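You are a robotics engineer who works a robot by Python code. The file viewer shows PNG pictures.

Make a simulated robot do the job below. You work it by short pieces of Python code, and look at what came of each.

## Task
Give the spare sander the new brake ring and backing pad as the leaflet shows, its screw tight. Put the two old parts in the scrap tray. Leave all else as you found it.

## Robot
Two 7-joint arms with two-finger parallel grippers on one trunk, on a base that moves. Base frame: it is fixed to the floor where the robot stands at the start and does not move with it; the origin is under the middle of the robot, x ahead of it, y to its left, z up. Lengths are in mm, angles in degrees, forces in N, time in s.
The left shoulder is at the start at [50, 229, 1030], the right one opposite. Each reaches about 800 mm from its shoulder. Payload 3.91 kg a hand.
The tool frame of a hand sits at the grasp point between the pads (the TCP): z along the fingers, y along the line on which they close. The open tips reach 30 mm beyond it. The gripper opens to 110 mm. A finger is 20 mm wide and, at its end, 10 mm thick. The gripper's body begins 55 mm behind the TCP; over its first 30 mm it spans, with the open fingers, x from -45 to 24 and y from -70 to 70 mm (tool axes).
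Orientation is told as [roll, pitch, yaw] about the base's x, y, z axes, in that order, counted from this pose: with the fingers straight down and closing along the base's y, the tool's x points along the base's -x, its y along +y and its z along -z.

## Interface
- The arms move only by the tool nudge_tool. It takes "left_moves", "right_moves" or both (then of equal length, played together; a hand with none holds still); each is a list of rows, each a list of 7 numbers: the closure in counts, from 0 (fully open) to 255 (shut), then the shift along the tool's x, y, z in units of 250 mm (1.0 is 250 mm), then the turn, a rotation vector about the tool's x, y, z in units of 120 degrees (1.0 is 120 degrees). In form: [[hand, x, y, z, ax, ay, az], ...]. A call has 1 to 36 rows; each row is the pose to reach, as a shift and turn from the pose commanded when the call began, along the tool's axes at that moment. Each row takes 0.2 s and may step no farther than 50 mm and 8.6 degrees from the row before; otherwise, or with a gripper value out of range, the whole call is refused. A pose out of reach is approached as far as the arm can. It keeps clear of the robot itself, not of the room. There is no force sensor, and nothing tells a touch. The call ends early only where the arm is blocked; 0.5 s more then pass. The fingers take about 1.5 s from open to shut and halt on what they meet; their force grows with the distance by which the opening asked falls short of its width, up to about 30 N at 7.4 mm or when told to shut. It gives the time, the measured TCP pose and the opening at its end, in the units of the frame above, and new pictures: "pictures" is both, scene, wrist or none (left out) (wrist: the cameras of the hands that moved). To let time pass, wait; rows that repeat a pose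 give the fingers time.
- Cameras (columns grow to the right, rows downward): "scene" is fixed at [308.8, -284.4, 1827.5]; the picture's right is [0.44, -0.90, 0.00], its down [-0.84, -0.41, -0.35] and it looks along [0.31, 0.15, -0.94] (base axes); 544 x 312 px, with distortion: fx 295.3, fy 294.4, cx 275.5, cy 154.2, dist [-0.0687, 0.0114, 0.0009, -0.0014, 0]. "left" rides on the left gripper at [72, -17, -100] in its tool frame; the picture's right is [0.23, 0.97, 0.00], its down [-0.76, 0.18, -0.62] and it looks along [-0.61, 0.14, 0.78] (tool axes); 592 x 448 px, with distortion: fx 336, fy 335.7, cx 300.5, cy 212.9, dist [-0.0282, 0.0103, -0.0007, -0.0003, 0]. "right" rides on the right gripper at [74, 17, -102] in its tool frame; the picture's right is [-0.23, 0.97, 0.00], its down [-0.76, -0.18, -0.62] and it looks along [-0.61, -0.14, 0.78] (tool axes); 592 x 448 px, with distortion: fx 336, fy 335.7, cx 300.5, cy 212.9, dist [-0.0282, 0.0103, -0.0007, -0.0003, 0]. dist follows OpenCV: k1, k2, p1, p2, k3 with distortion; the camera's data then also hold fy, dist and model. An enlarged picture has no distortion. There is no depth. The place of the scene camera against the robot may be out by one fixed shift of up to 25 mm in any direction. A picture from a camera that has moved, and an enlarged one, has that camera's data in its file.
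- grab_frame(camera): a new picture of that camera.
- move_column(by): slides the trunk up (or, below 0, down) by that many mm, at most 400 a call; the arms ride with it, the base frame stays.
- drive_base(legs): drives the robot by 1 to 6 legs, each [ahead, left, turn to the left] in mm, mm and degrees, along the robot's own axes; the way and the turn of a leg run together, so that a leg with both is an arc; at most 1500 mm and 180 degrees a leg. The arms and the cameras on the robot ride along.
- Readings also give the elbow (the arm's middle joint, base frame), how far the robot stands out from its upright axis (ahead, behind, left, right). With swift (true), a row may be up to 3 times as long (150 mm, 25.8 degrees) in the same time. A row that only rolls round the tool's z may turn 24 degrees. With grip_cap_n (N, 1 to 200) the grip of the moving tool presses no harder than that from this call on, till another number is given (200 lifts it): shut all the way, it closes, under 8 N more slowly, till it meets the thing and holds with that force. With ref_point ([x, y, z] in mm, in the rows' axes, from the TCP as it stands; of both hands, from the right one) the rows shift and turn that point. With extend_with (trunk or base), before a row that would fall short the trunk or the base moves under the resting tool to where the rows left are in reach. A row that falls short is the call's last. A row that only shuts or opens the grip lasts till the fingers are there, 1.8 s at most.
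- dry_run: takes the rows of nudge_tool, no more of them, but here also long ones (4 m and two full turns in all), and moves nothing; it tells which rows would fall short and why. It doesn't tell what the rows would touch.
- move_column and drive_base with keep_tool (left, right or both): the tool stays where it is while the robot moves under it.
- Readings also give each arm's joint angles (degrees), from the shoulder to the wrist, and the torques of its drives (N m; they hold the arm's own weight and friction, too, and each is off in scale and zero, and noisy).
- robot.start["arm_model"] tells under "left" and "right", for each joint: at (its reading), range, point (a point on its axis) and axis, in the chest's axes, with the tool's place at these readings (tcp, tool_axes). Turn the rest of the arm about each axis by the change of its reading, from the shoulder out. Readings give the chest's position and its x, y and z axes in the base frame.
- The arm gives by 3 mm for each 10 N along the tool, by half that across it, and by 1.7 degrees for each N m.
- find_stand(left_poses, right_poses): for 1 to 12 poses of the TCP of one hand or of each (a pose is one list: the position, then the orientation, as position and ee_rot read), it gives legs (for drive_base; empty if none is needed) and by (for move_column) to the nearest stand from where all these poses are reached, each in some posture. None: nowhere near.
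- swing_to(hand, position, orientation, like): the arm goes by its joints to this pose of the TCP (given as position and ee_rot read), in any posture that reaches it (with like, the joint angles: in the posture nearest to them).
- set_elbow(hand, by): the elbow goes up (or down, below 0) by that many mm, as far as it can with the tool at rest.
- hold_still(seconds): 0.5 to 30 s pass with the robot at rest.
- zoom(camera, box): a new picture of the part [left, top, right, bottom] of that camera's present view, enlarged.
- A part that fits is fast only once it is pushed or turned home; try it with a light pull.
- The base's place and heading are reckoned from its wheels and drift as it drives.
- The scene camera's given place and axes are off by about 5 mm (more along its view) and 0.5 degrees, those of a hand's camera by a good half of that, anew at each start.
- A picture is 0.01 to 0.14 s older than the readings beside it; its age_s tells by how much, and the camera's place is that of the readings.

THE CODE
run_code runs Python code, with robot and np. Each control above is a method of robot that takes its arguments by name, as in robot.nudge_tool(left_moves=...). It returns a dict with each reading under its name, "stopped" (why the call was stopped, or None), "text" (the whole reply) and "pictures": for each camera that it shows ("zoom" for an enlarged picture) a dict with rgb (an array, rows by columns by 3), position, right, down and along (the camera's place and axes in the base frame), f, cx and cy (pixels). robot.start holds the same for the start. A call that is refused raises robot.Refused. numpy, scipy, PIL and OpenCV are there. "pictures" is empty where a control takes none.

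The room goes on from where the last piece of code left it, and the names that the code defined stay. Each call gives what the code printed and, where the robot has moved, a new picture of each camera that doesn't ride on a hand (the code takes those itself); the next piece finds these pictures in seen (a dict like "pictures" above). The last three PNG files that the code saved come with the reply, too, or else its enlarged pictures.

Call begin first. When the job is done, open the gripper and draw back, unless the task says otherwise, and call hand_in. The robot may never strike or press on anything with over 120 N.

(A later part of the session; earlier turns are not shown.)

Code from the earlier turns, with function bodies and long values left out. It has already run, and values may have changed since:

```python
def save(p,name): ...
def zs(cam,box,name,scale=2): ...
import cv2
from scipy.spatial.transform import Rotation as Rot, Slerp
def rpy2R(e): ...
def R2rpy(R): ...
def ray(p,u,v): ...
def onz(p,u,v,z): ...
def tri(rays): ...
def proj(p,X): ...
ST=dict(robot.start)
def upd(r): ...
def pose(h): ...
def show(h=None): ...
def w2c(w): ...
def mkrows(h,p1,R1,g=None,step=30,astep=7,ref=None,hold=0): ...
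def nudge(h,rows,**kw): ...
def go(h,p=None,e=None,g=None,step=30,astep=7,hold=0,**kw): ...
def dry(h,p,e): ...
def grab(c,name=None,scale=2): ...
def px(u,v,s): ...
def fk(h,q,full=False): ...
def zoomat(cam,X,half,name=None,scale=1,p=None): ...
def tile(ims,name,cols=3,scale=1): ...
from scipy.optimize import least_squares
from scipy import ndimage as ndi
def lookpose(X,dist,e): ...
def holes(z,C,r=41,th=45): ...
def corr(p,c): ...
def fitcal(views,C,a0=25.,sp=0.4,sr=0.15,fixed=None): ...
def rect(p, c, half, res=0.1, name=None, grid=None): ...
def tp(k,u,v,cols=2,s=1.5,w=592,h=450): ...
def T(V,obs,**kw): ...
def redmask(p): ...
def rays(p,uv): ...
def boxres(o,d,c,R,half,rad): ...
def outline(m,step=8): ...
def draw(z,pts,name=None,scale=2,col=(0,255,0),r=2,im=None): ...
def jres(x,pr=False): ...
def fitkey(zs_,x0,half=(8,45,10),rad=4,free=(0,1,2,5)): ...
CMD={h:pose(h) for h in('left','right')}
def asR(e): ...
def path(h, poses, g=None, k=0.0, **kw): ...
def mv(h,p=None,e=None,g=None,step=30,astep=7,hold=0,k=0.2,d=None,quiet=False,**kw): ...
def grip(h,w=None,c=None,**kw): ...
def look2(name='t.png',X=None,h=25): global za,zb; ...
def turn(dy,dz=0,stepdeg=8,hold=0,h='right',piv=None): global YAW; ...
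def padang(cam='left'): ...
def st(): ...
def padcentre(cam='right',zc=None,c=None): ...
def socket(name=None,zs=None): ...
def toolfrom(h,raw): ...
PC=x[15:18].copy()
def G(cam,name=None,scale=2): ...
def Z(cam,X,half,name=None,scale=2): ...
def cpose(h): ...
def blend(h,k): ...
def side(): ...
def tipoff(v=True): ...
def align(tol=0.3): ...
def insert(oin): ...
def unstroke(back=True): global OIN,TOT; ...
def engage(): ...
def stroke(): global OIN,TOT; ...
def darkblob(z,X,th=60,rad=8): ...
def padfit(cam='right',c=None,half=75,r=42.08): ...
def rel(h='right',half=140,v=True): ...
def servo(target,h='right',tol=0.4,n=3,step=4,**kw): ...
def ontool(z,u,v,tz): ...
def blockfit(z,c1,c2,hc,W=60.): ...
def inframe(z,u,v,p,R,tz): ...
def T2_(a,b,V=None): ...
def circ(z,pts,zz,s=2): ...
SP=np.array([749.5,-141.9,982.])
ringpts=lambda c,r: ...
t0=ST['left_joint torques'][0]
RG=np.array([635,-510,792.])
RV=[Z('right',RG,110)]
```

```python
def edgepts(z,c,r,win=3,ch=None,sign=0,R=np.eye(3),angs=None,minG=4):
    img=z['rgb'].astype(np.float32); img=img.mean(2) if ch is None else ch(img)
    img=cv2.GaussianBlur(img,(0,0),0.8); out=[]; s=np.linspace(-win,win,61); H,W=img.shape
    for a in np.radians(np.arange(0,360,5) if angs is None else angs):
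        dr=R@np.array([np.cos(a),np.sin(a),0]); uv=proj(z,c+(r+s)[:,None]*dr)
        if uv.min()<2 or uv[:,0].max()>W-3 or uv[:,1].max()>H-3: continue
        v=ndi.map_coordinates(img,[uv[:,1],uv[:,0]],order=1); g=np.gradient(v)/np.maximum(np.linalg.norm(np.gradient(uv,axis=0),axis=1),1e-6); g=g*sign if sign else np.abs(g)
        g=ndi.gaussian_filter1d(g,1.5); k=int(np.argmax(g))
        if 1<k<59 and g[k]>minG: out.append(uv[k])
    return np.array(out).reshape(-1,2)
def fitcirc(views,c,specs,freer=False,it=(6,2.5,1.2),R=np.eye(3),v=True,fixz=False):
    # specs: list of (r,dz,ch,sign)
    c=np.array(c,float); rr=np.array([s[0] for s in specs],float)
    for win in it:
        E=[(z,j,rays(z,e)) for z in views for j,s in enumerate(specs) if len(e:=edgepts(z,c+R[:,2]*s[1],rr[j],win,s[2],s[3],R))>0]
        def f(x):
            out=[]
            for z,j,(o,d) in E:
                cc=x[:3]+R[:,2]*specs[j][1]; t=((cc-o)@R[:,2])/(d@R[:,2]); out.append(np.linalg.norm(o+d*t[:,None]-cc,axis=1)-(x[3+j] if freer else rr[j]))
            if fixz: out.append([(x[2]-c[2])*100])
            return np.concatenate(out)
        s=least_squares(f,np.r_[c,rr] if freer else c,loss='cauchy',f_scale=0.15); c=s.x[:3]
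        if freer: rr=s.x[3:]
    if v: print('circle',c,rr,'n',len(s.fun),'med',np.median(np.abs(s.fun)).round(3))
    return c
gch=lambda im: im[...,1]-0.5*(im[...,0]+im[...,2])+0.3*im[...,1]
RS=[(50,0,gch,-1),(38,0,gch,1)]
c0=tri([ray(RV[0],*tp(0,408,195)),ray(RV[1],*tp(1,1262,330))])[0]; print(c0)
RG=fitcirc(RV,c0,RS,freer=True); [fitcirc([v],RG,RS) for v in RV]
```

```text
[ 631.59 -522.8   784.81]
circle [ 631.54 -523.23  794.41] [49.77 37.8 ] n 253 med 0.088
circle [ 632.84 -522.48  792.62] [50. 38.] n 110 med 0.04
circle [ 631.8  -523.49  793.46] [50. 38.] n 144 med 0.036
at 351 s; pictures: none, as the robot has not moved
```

```python
def ringrel(c,half=160):
    z=Z('right',c,half); cc=fitcirc([z],c,RS); p,R=z['tool']; o=R.T@(cc-p); print(' ring in tool',o,R2rpy(R)); return o,z
mv('right',[632,-523,835],[0,0,-20],k=0.3,hold=3,step=15)
o,z=ringrel(RG)
mv('right',d=CMD['right'][1]@(o-[0,0,20.5]),k=0,hold=3,step=6)
o,z=ringrel(RG); tile([z],'t.png',1,2); show('right')
```

```text
Traceback (most recent call last):
  File "code73", line 5, in <module>
    o,z=ringrel(RG)
        ~~~~~~~^^^^
  File "code73", line 3, in ringrel
    z=Z('right',c,half); cc=fitcirc([z],c,RS); p,R=z['tool']; o=R.T@(cc-p); print(' ring in tool',o,R2rpy(R)); return o,z
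                            ~~~~~~~^^^^^^^^^^
  File "code72", line 23, in fitcirc
    s=least_squares(f,np.r_[c,rr] if freer else c,loss='cauchy',f_scale=0.15); c=s.x[:3]
  File "code72", line 22, in f
    return np.concatenate(out)
           ~~~~~~~~~~~~~~^^^^^
ValueError: need at least one array to concatenate
at 352 s; pictures: scene, 734_zoom.png
```

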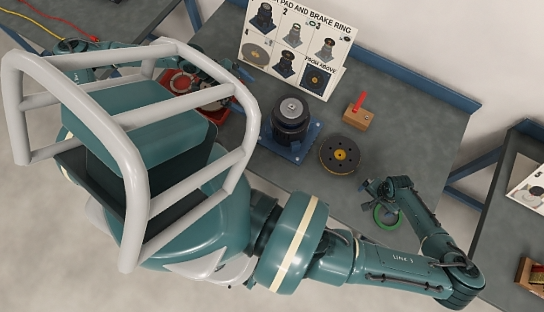

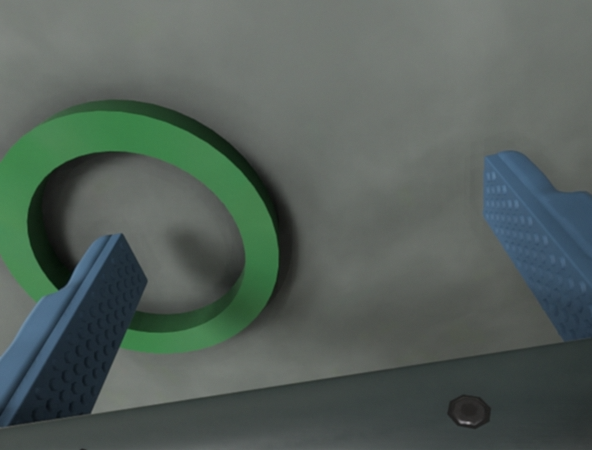

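```python
show('right'); print(CMD['right'][0],R2rpy(CMD['right'][1]),cpose('right')[0]); print(ST['text'])
upd(robot.hold_still(seconds=1))
a=G('right','r.png'); zs('scene',[330,160,440,260],'z1.png')
```

```text
right p [632.1, -521.9, 834.3] r [0.1, 0.1, -19.9] w 110.0 q [57.7, 77.6, -99.1, 102.4, 71.6, -52.4, 51.9] tq [6.24, 6.19, 4.46, 0.88, 0.12, 0.01, 0.08] elb [425.0, -632.4, 1211.0] t 352.0
[ 632.06 -522.71  834.78] [  0.04  -0.   -19.97] [ 632.19 -522.04  834.27]
t: 352.0
left_position: [698.1, -1.1, 1035.3]
left_ee_rot: [0.3, -39.7, -70.3]
left_gripper_width: 110.1
left_joint angles: [70.2, 58.2, -83.8, 125.0, 78.3, -47.4, -5.1]
left_joint torques: [10.68, 1.15, 4.81, 1.57, 0.0, 0.49, -0.06]
left_elbow: [517.4, 378.5, 1198.2]
right_position: [632.1, -521.9, 834.3]
right_ee_rot: [0.1, 0.1, -19.9]
right_gripper_width: 110.0
right_joint angles: [57.7, 77.6, -99.1, 102.4, 71.6, -52.4, 51.9]
right_joint torques: [6.24, 6.19, 4.46, 0.88, 0.12, 0.01, 0.08]
right_elbow: [425.0, -632.4, 1211.0]
right joints allow a turn about the tool's z of: [120.0, -220.0]
trunk travel left (down, up): [-480.0, 23.0]
robot x, y, heading: [301.2, -104.8, 0.1]
stands out: [469.0, 295.0, 542.0, 587.0]
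chest position: [300.1, -105.3, 1261.0]
chest axes: [[1.0, 0.0059, 0.0], [-0.0059, 1.0, 0.0], [0.0, 0.0, 1.0]]
at 353 s; pictures: scene, r.png, z1.png
```

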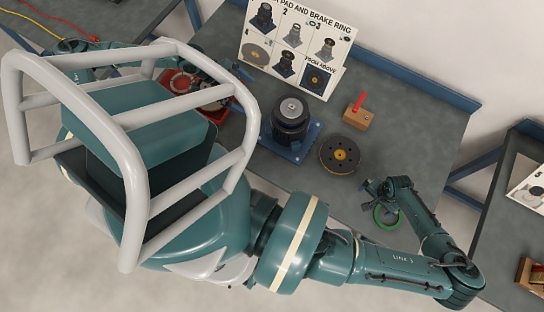

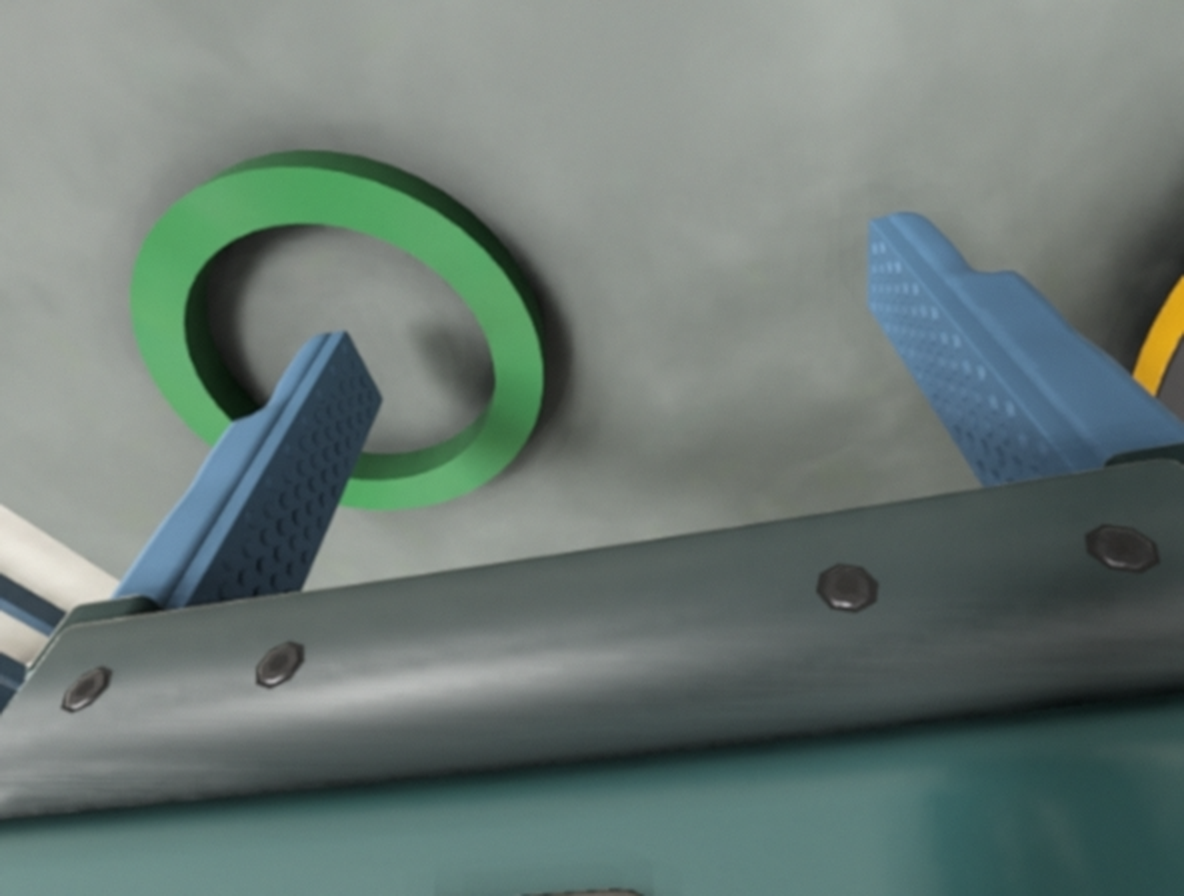

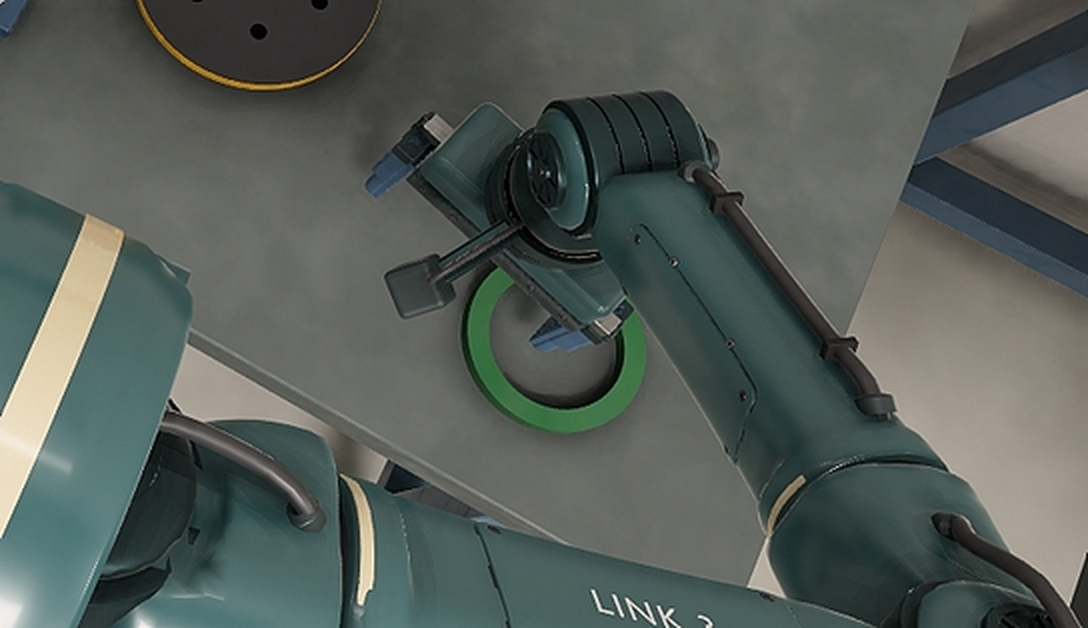

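```python
c0=onz(a,*px(340,338,2),793.5); print(c0)
mv('right',d=[0,0,45],k=0.3,step=15)
mv('right',[c0[0],c0[1],875],[0,0,-20],k=0.3,hold=3)
z=Z('right',c0,130); RG=fitcirc([z],c0,RS,it=(10,5,2.5,1.2)); draw(z,np.vstack([ringpts(RG,50),ringpts(RG,38)]),'z1.png')
```

```text
[ 607.29 -581.93  793.5 ]
circle [ 615.03 -589.79  794.63] [50. 38.] n 144 med 0.052
at 355 s; pictures: scene, z1.png
```

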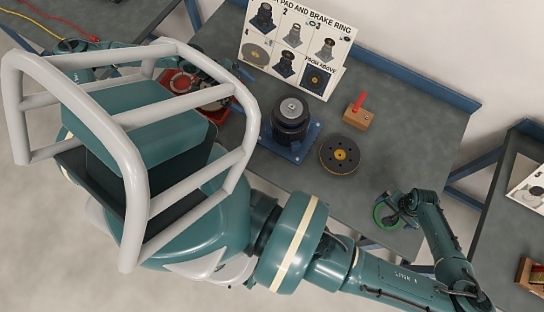

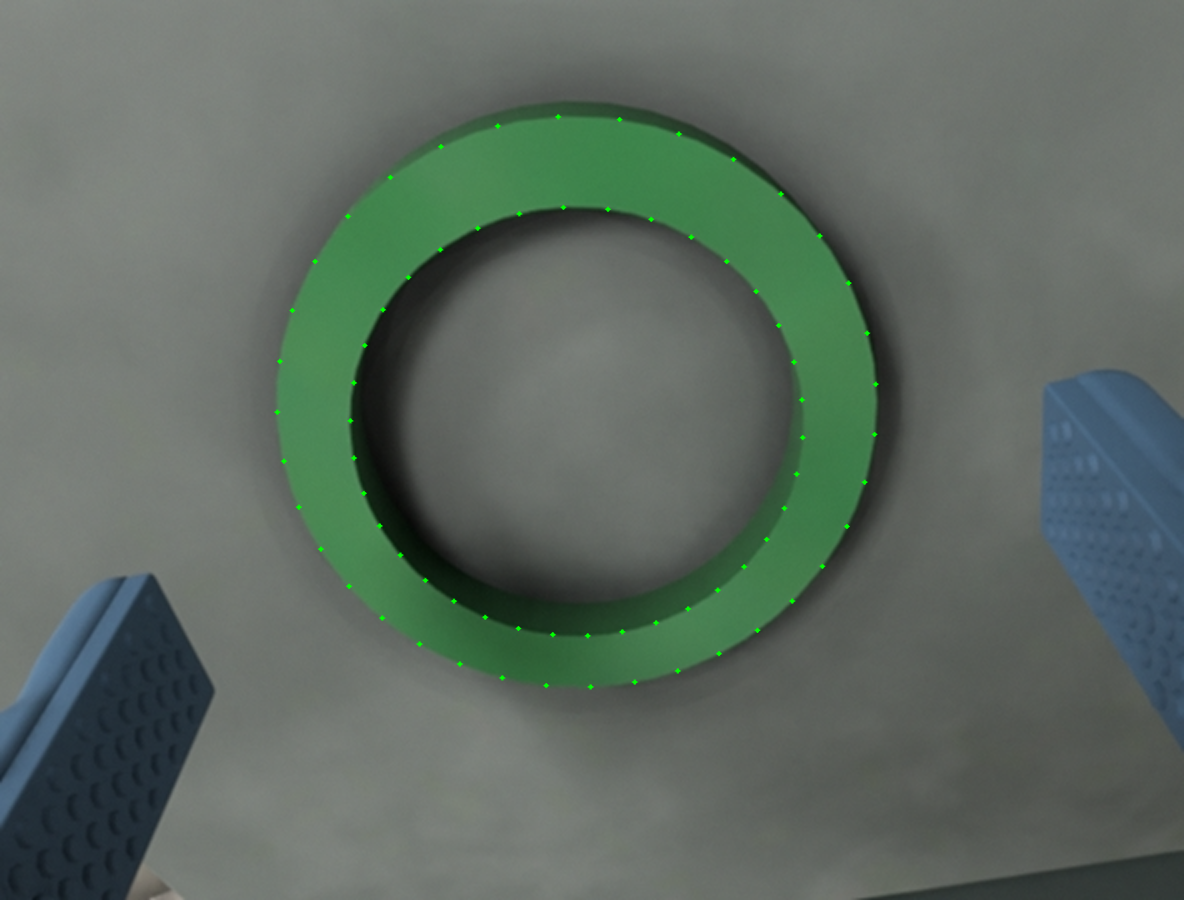

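```python
mv('right',[RG[0],RG[1],835],[0,0,-20],k=0.3,hold=3,step=15)
o,z=ringrel(RG)
if np.linalg.norm(o[:2])<4:
    mv('right',d=CMD['right'][1]@(o-[0,0,20.8]),k=0,hold=3,step=6)
    o,z=ringrel(RG)
tile([z],'t.png',1,2); show('right')
```

```text
mv: off by [ 1.47 -0.11 -2.9 ] 0.1
circle [ 613.67 -588.48  793.  ] [50. 38.] n 144 med 0.048
 ring in tool [ 1.58  0.34 40.48] [  0.08  -0.   -19.94]
mv: off by [-0.46  0.8  -2.07] 0.1
circle [ 613.94 -589.11  793.07] [50. 38.] n 144 med 0.043
 ring in tool [-0.81  0.47 21.52] [  0.2    0.05 -19.94]
right p [613.2, -588.0, 812.8] r [0.0, 0.1, -19.9] w 110.0 q [52.8, 80.9, -98.4, 93.4, 79.1, -45.6, 37.7] tq [5.13, 7.74, 4.25, -0.01, 0.14, -0.02, 0.07] elb [404.3, -637.7, 1217.1] t 358.2
at 358 s; pictures: scene, t.png
```

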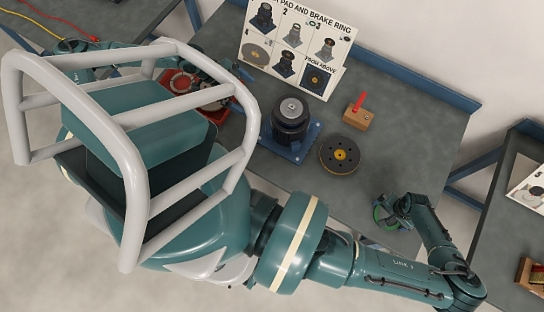

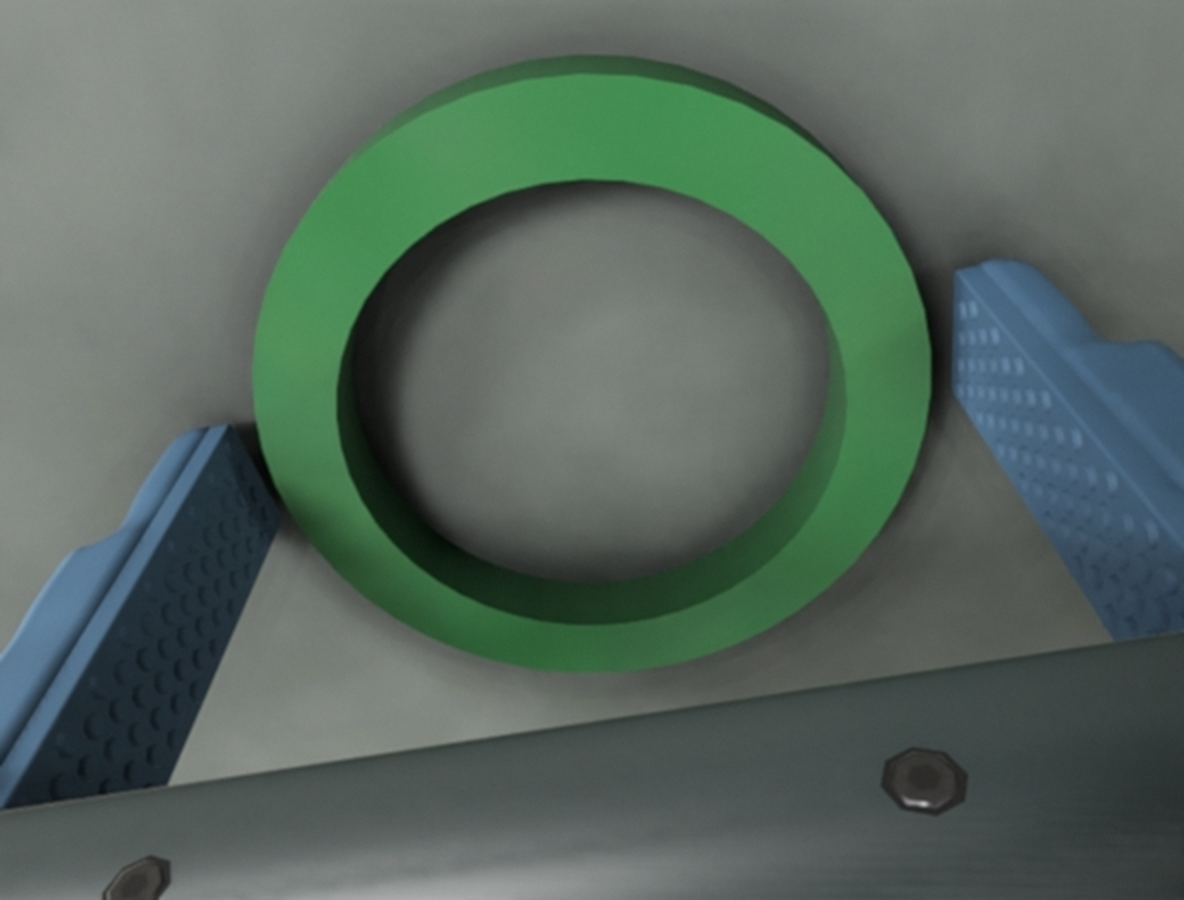

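```python
mv('right',d=CMD['right'][1]@np.array([-0.5,0.2,0.6]),k=0,hold=2,quiet=True)
grip('right',w=103); grip('right',c=255,grip_cap_n=20); upd(robot.hold_still(seconds=0.5))
o,z=ringrel(RG)
mv('right',d=[0,0,15],k=0,step=5); mv('right',d=[0,0,60],k=0.4,step=15,hold=2)
p,R=cpose('right'); o,z=ringrel(p+R@o); RINGT=o.copy(); tile([z],'t.png',1,1.5); show('right')
```

```text
right width 103.1
right width 99.3
circle [ 614.93 -589.07  792.47] [50. 38.] n 138 med 0.041
 ring in tool [-0.1   0.12 20.66] [  0.16   0.09 -19.96]
circle [ 614.73 -588.62  869.04] [50. 38.] n 108 med 0.073
 ring in tool [-0.07  0.06 20.7 ] [  0.09   0.1  -19.92]
right p [616.0, -589.0, 888.8] r [0.0, 0.0, -20.0] w 99.3 q [57.6, 89.4, -92.4, 103.3, 80.6, -56.3, 37.0] tq [4.32, 5.95, 4.96, -0.45, 0.19, 0.11, 0.01] elb [368.4, -642.4, 1244.7] t 362.9
at 363 s; pictures: scene, t.png
```

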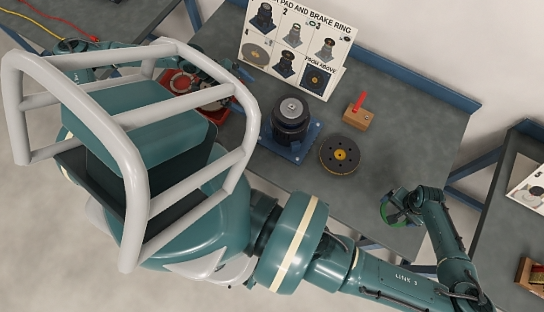

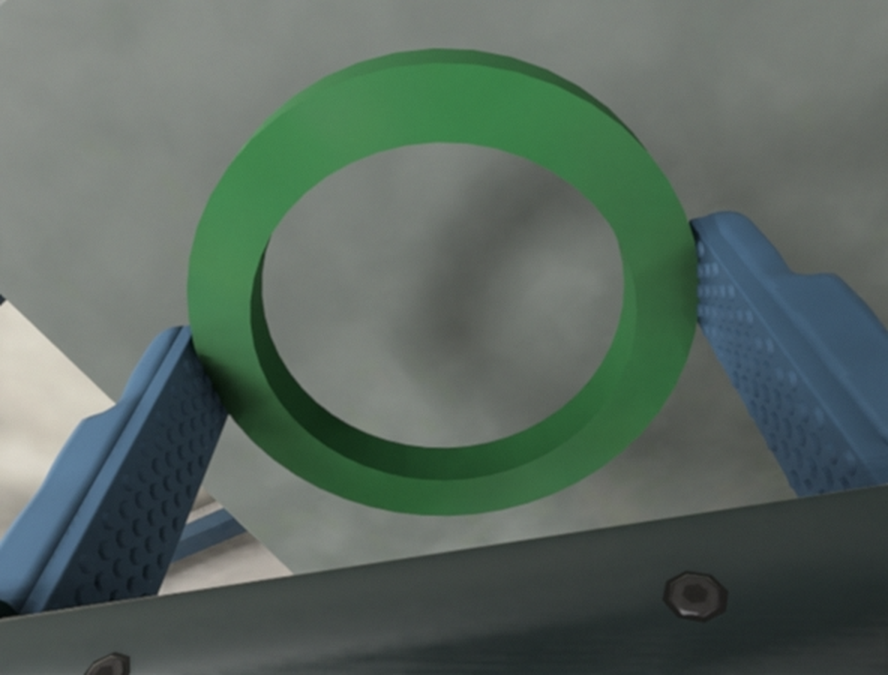

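```python
mv('right',[650,-520,1060],[0,0,10],k=0.3)
mv('right',[745,-200,1075],[0,0,60],k=0.3)
Rt=Rot.from_euler('x',35,degrees=True).as_matrix()@rpy2R([0,0,60])
mv('right',[755,-190,1065],Rt,k=0.3,hold=2,astep=5); show('right')
p,R=cpose('right'); Z('left',p+R@[0,0,27],90,'z1.png')
mv('right',[PC[0],PC[1],1045],[0,0,60],k=0.4,hold=3,astep=5)
za=Z('right',SP,130,'z2.png')
```

```text
mv: off by [ 1.7  2.  -1.8] 0.3
mv: off by [ 0.5  2.  -2.3] 0.4
mv: off by [ 1.7  1.3 -2.2] 0.2
right p [756.7, -188.7, 1062.8] r [19.3, -29.6, 54.8] w 99.3 q [63.7, 42.6, -62.3, 104.0, 93.1, -74.2, -5.4] tq [11.93, 1.71, 5.83, 1.39, 0.42, 0.49, 0.13] elb [570.1, -528.1, 1155.0] t 369.9
mv: off by [ 1.21  1.63 -1.4 ] 0.2
at 372 s; pictures: scene, z1.png, z2.png
```

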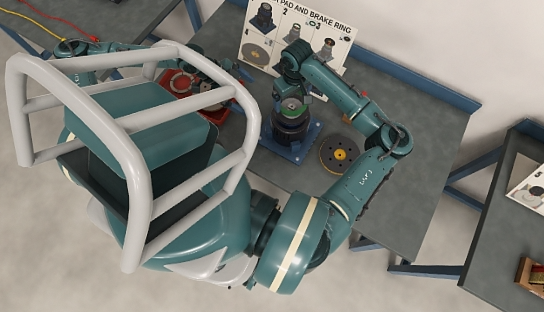

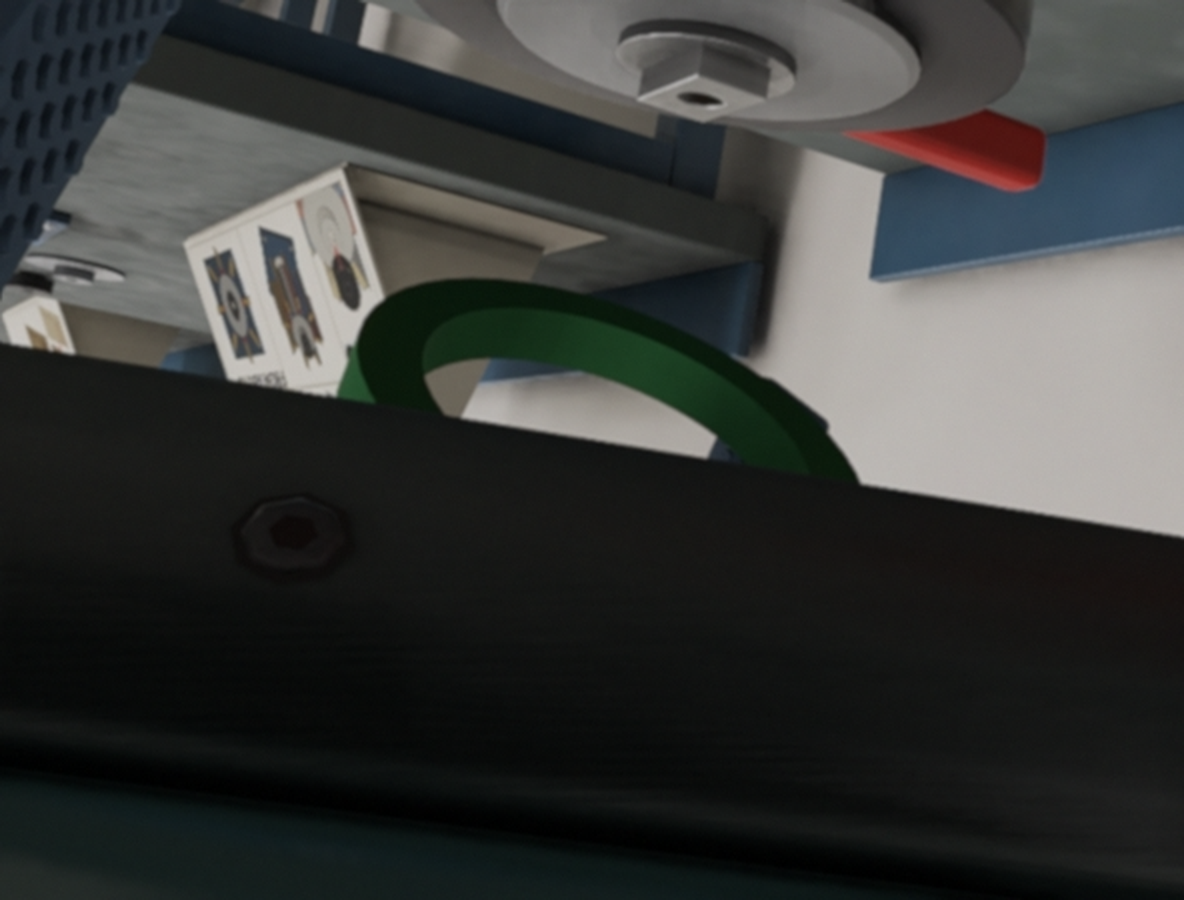

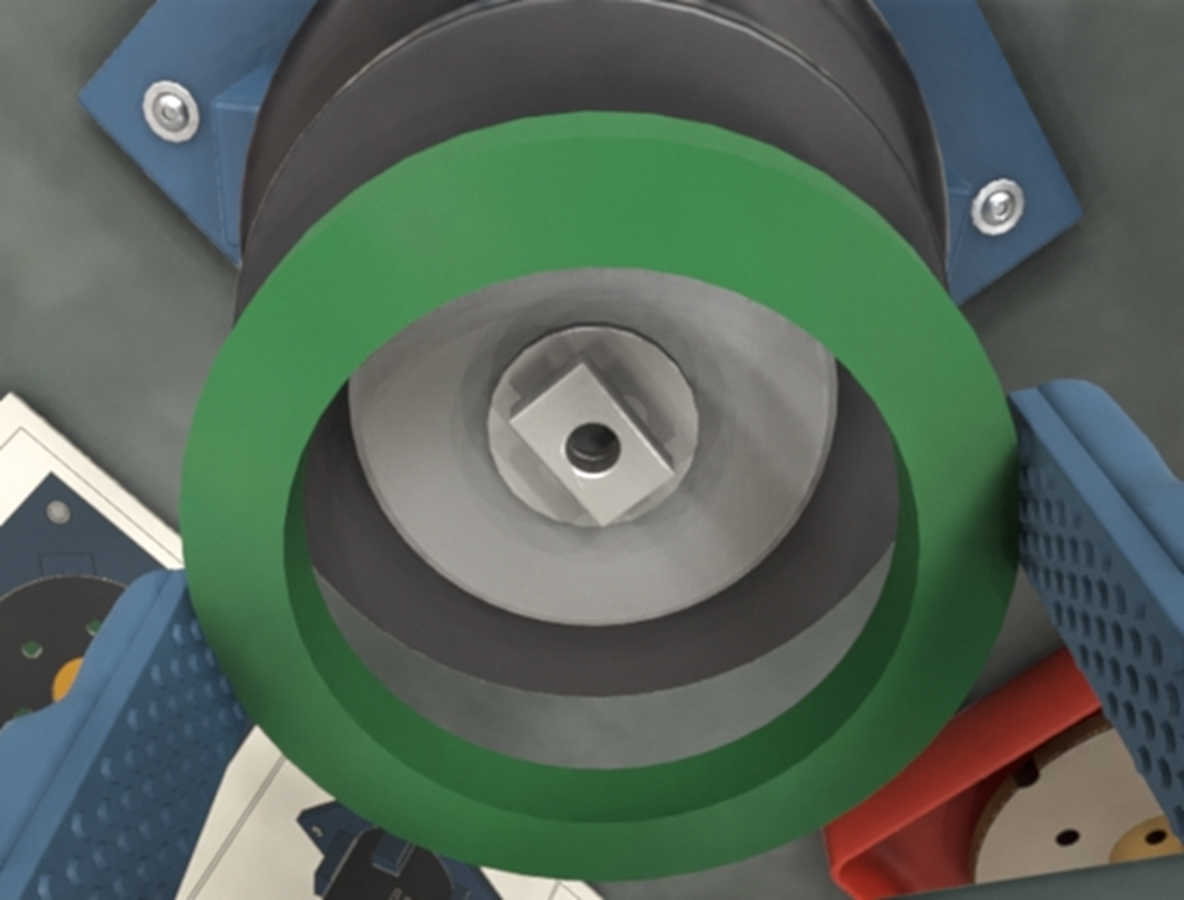

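```python
def rectfit(z,pts,s=2,z0=None):
    uv=np.array([px(*q,s) for q in pts]); P=np.array([onz(z,*q,982.7) for q in uv]); c=P.mean(0)
    Ra=Rot.from_euler('z',86,degrees=True).as_matrix(); sg=np.sign((P-c)@Ra)[:,:2]
    def f(x):
        Rr=Rot.from_euler('z',x[3],degrees=True).as_matrix(); return np.r_[(proj(z,x[:3]+np.c_[sg*[11,7],np.zeros(4)]@Rr.T)-uv).ravel()/.5,(x[2]-982.7)/1.]
    r=least_squares(f,[*c,86]); p,R=z['tool']; o=R.T@(r.x[:3]-p); print('spindle',r.x,'in tool',o); return o
o=rectfit(za,[(583,363),(674,472),(603,527),(510,422)])
mv('right',d=CMD['right'][1]@(o-[RINGT[0],RINGT[1],27]),k=0,step=8,hold=3,quiet=True); show('right')
za=Z('right',SP,130,'z1.png'); zb=Z('left',SP+[0,0,-5],75,'z2.png')
```

```text
spindle [ 749.14 -142.09  982.3    86.19] in tool [-0.04 -0.95 62.01]
right p [749.0, -142.8, 1008.7] r [0.2, 0.0, 59.9] w 99.3 q [75.0, 20.7, -81.3, 94.2, 76.3, -94.2, 12.3] tq [12.8, 0.26, 5.88, 0.94, 0.15, 0.02, 0.08] elb [638.0, -420.2, 1183.2] t 373.7
at 374 s; pictures: scene, z1.png, z2.png
```

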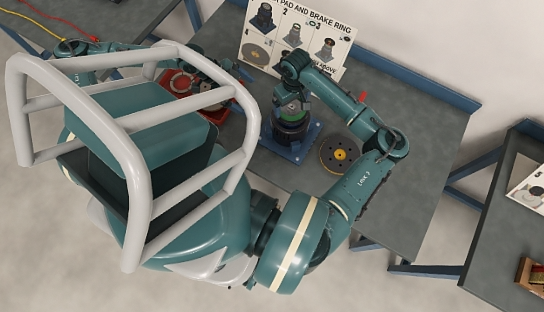

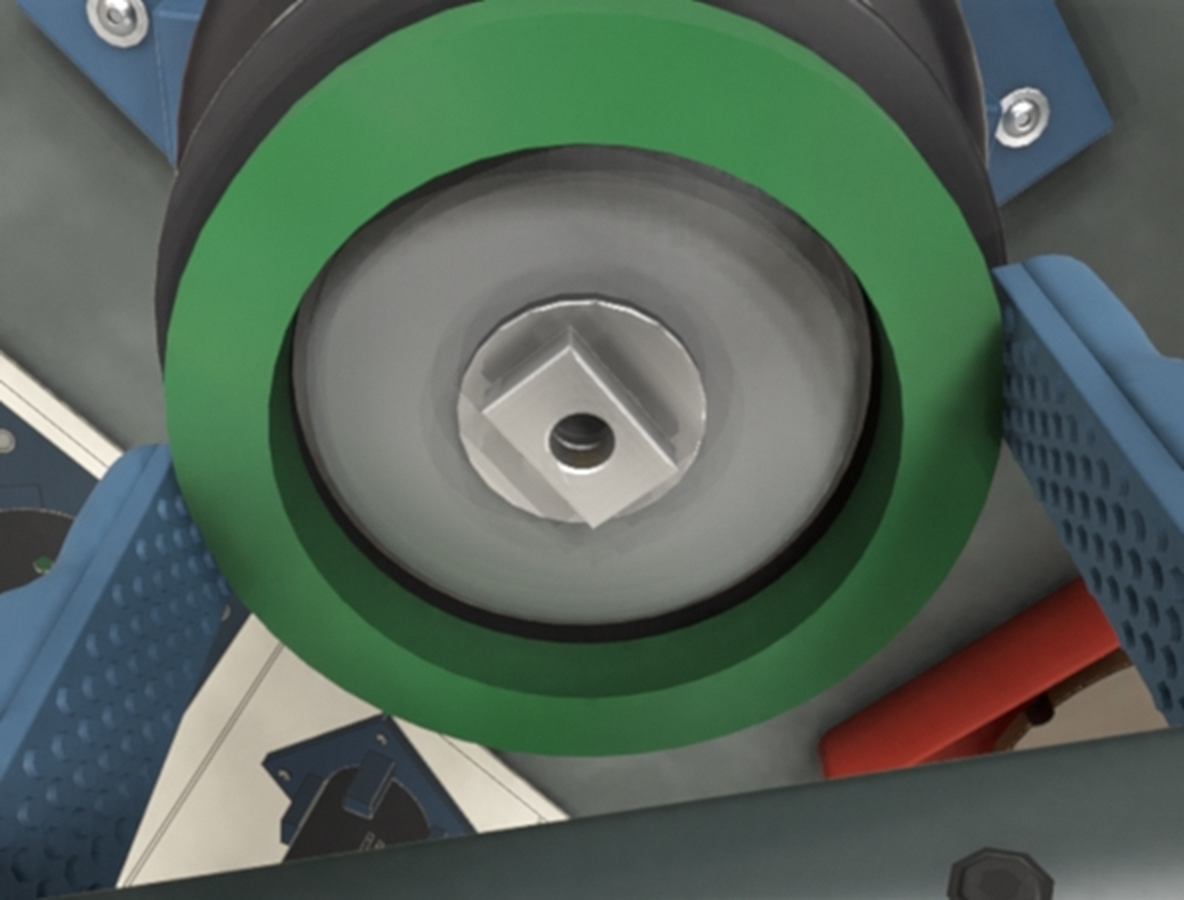

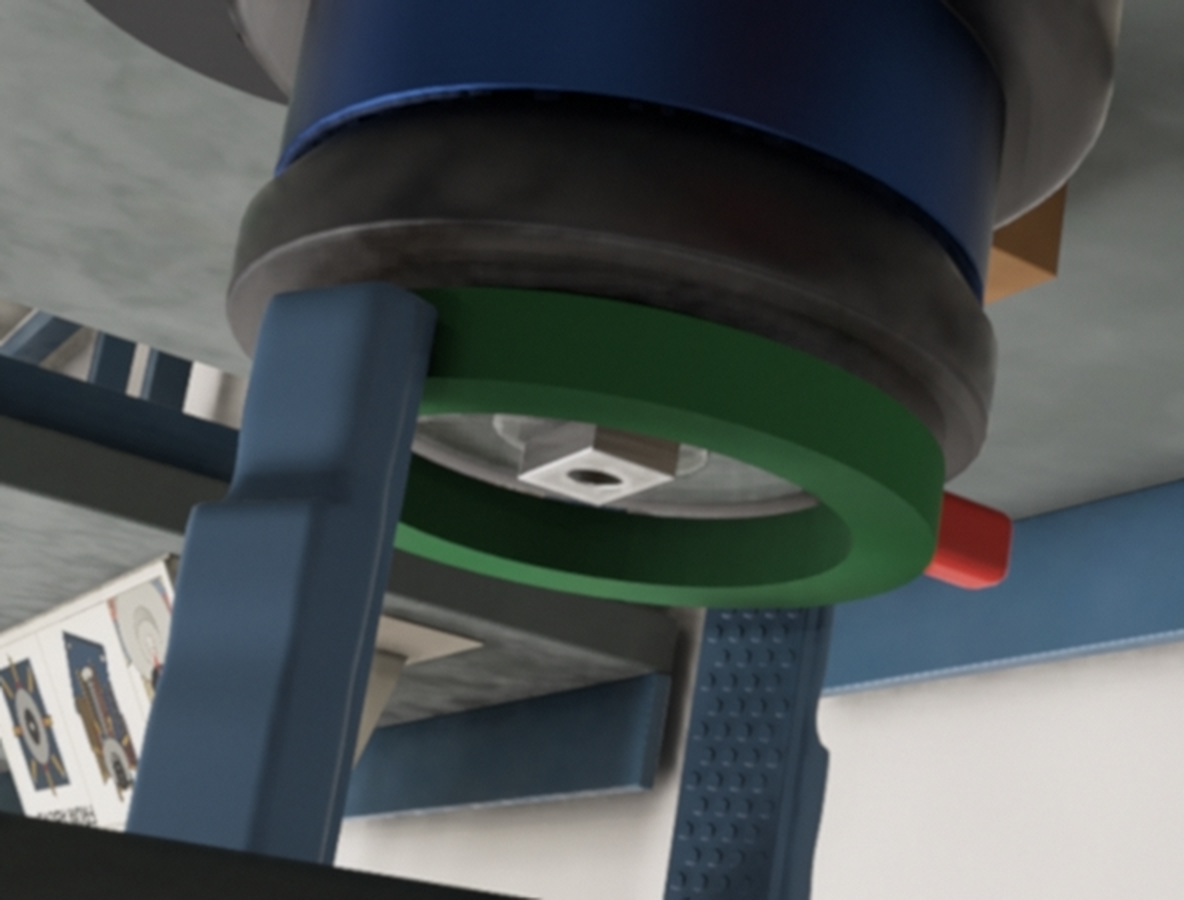

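```python
o=rectfit(za,[(570,345),(678,469),(594,528),(484,411)])
p,R=za['tool']; cr=fitcirc([za],p+R@RINGT,RS,it=(2,1.2)); print(R.T@(cr-p))
cb=fitcirc([za],p+R@(o+[0,0,11]),[(37.5,0,None,-1)],it=(1.5,1.2)); print('boss',R.T@(cb-p))
d=(o-R.T@(cr-p)); d[2]=0; print(d)
mv('right',d=CMD['right'][1]@d,k=0,hold=2,quiet=True)
for i in range(5):
    mv('right',d=[0,0,-1.8],k=0,hold=3,quiet=True); print(CMD['right'][0],cpose('right')[0],ST['right_position'],ST['right_joint torques'])
za=Z('right',SP,140,'z1.png'); zb=Z('left',SP+[0,0,-5],75,'z2.png')
```

```text
spindle [ 749.18 -143.75  982.2    85.96] in tool [ 0.1  -0.13 26.67]
circle [ 749.08 -143.43  988.3 ] [50. 38.] n 128 med 0.046
[-0.13  0.13 20.57]
circle [ 748.68 -144.47  973.62] [37.5] n 45 med 0.039
boss [ 0.98 -0.09 35.25]
[ 0.23 -0.26  0.  ]
[ 749.39 -143.5  1007.92] [ 748.27 -144.98 1008.29] [750.6, -144.1, 1007.4] [12.8, -0.1, 6.03, 0.77, 0.19, -0.02, 0.07]
[ 749.39 -143.5  1006.12] [ 748.79 -142.9  1005.29] [748.3, -141.3, 1004.9] [12.64, -0.2, 6.03, 0.98, 0.13, 0.08, 0.03]
[ 749.39 -143.5  1004.32] [ 747.95 -142.74 1003.25] [750.1, -142.9, 1003.6] [12.95, 0.11, 6.09, 0.79, 0.14, 0.05, 0.05]
[ 749.39 -143.5  1002.52] [ 747.98 -142.7  1002.99] [750.2, -142.9, 1003.3] [11.61, -0.27, 5.13, 0.43, 0.33, 0.03, 0.01]
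[ 749.39 -143.5  1000.72] [ 748.01 -142.69 1003.01] [750.1, -142.9, 1003.3] [10.14, 0.04, 4.16, 0.47, 0.11, 0.22, 0.05]
at 379 s; pictures: scene, z1.png, z2.png
```

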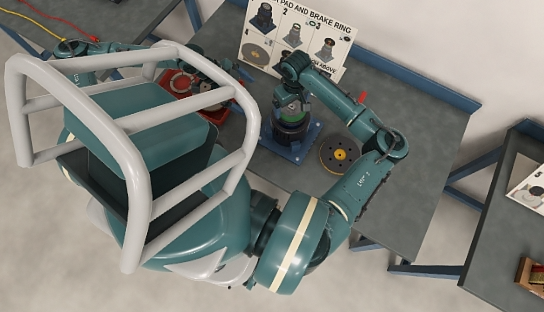

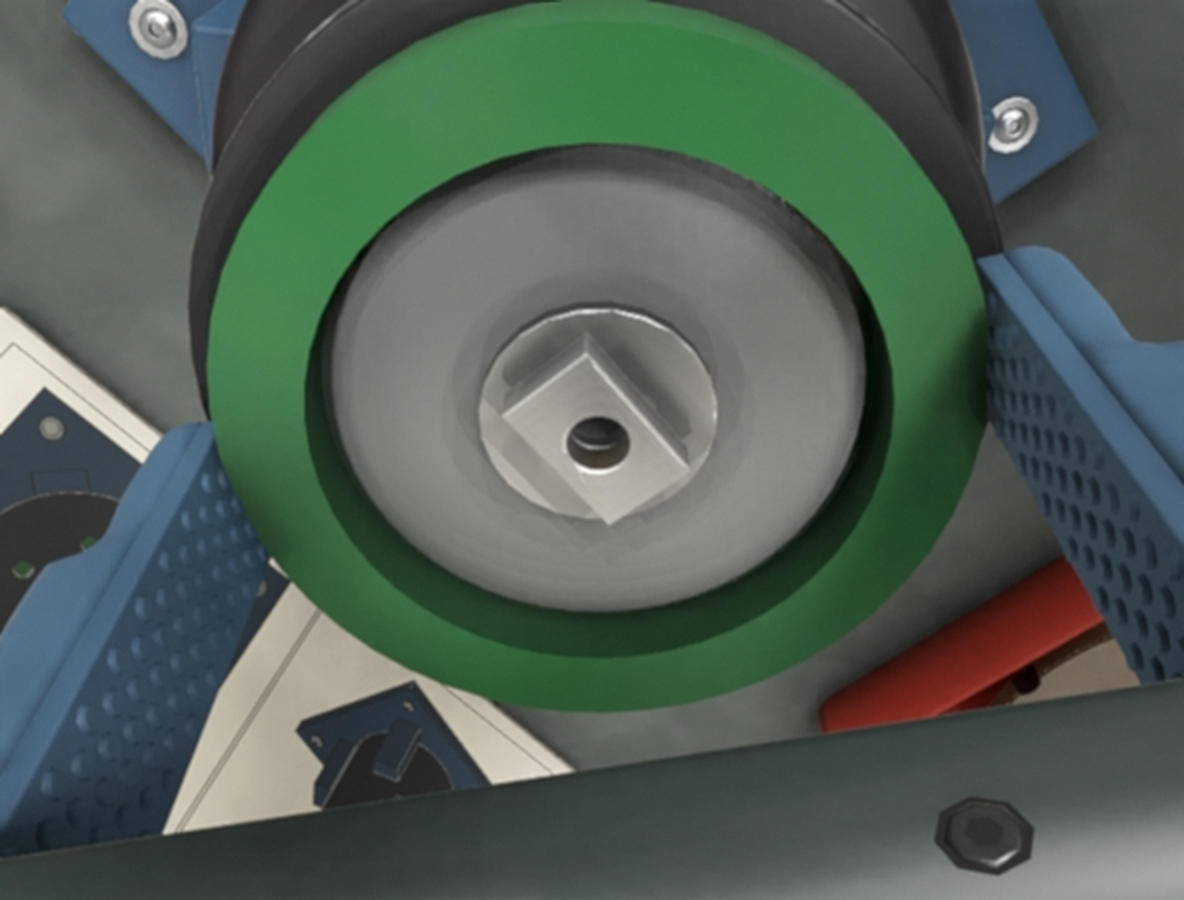

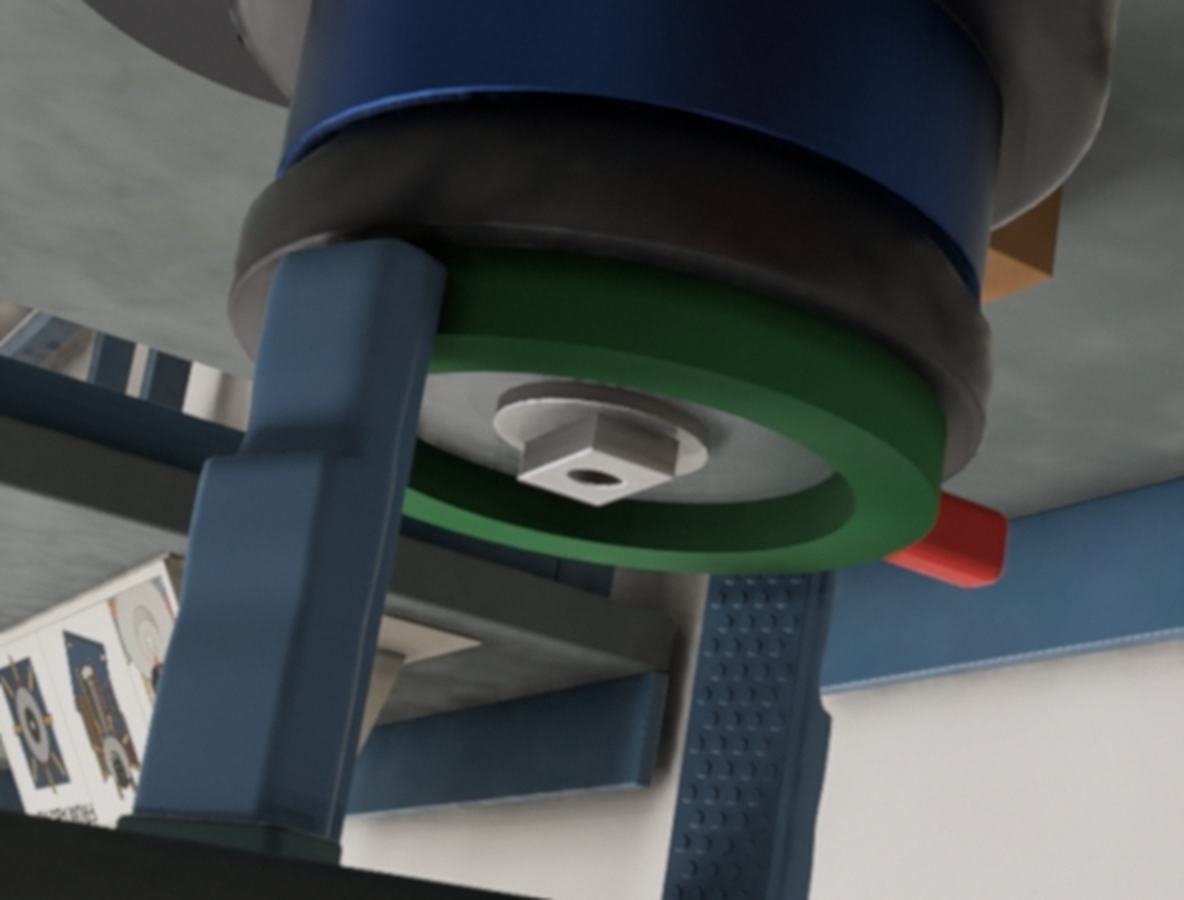

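```python
mv('right',d=[0,0,-3],k=0,step=1,hold=3,quiet=True); print(CMD['right'][0],cpose('right')[0],ST['right_position'],ST['right_joint torques'])
zb2=Z('left',SP+[0,0,-5],75); p,R=cpose('right'); ringrel(p+R@RINGT,140)
mv('right',d=[0,0,4.8],k=0,step=2,hold=3,quiet=True); print(CMD['right'][0],cpose('right')[0],ST['right_position'],ST['right_joint torques'])
zb3=Z('left',SP+[0,0,-5],75)
tile([zb,zb2,zb3],'t.png',3)
p,R=za['tool']; cr=fitcirc([za],p+R@RINGT,RS,it=(2,1.2))
# ring height from the outer bottom edge in the side view
for nm,uv in [('top',(640,357)),('bottom',(655,255))]:
    o,d=ray(zb,*px(*uv,2)); c=SP[:2]; from scipy.optimize import brentq
    t=brentq(lambda t:np.linalg.norm((o+d*t)[:2]-c)-50,0,np.dot(np.r_[c,980]-o,d)); print(nm,o+d*t)
print(tri([ray(zb,*px(594,477,2)),(np.r_[SP[:2],0],np.array([0,0,1.]))]))
```

```text
[ 749.39 -143.5   997.72] [ 747.95 -142.73 1002.96] [750.1, -143.0, 1003.3] [8.22, 0.1, 2.28, -0.02, -0.01, 0.47, 0.03]
circle [ 748.01 -142.57  982.38] [50. 38.] n 129 med 0.069
 ring in tool [-0.13  0.05 20.58] [-0.05 -0.11 60.06]
[ 749.39 -143.5  1002.52] [ 747.94 -142.74 1003.06] [750.1, -142.9, 1003.3] [11.72, -0.47, 4.92, 0.67, 0.09, -0.03, 0.04]
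circle [ 748.06 -142.56  982.46] [50. 38.] n 125 med 0.072
top [733.18 -94.64 980.43]
bottom [733.02 -94.69 966.78]
(array([ 749.83, -141.76,  981.09]), [0.35699603592494017, 0.35699603592477674])
at 382 s; pictures: scene, t.png
```

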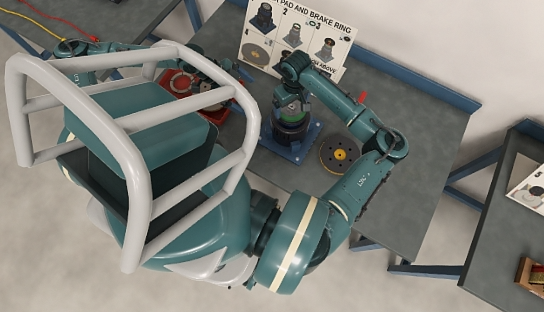

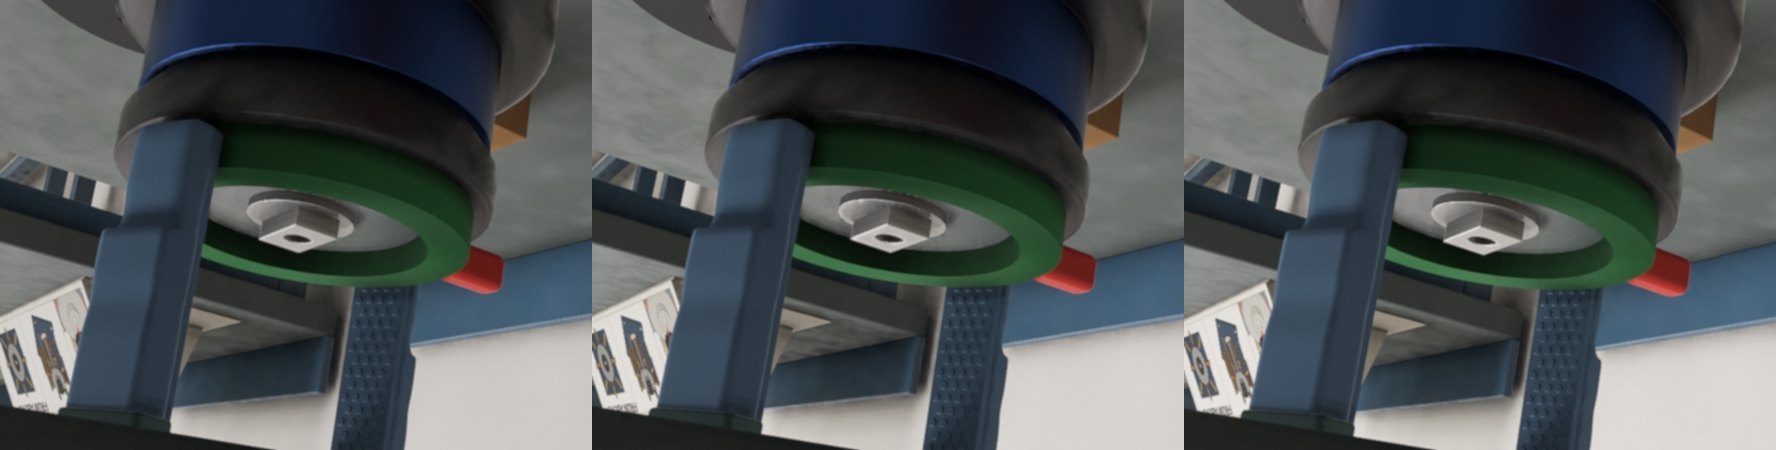

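```python
grip('right',c=0,grip_cap_n=200)
mv('right',d=[0,0,20],k=0,step=5); mv('right',d=[0,0,45],k=0.3,step=15,hold=2)
a=Z('right',SP,120); b=Z('left',SP+[0,0,-5],75)
mv('right',[740,-380,1060],[0,0,-4],k=0.3)
mv('right',[738,-385,900],[0,0,-4],k=0.3,hold=3); show('right')
c=G('right'); tile([a,b,c],'t.png',3)
```

```text
right width 110.0
mv: off by [ 1.81  0.6  -1.02] 0.1
mv: off by [-0.9  1.6  1.3] 0.1
right p [737.6, -384.8, 898.6] r [0.0, 0.0, -3.8] w 110.0 q [58.7, 55.9, -79.3, 100.0, 70.1, -77.9, 48.5] tq [10.18, 4.01, 5.4, 1.48, 0.2, 0.02, 0.06] elb [516.8, -575.8, 1158.8] t 388.8
at 389 s; pictures: scene, t.png
```

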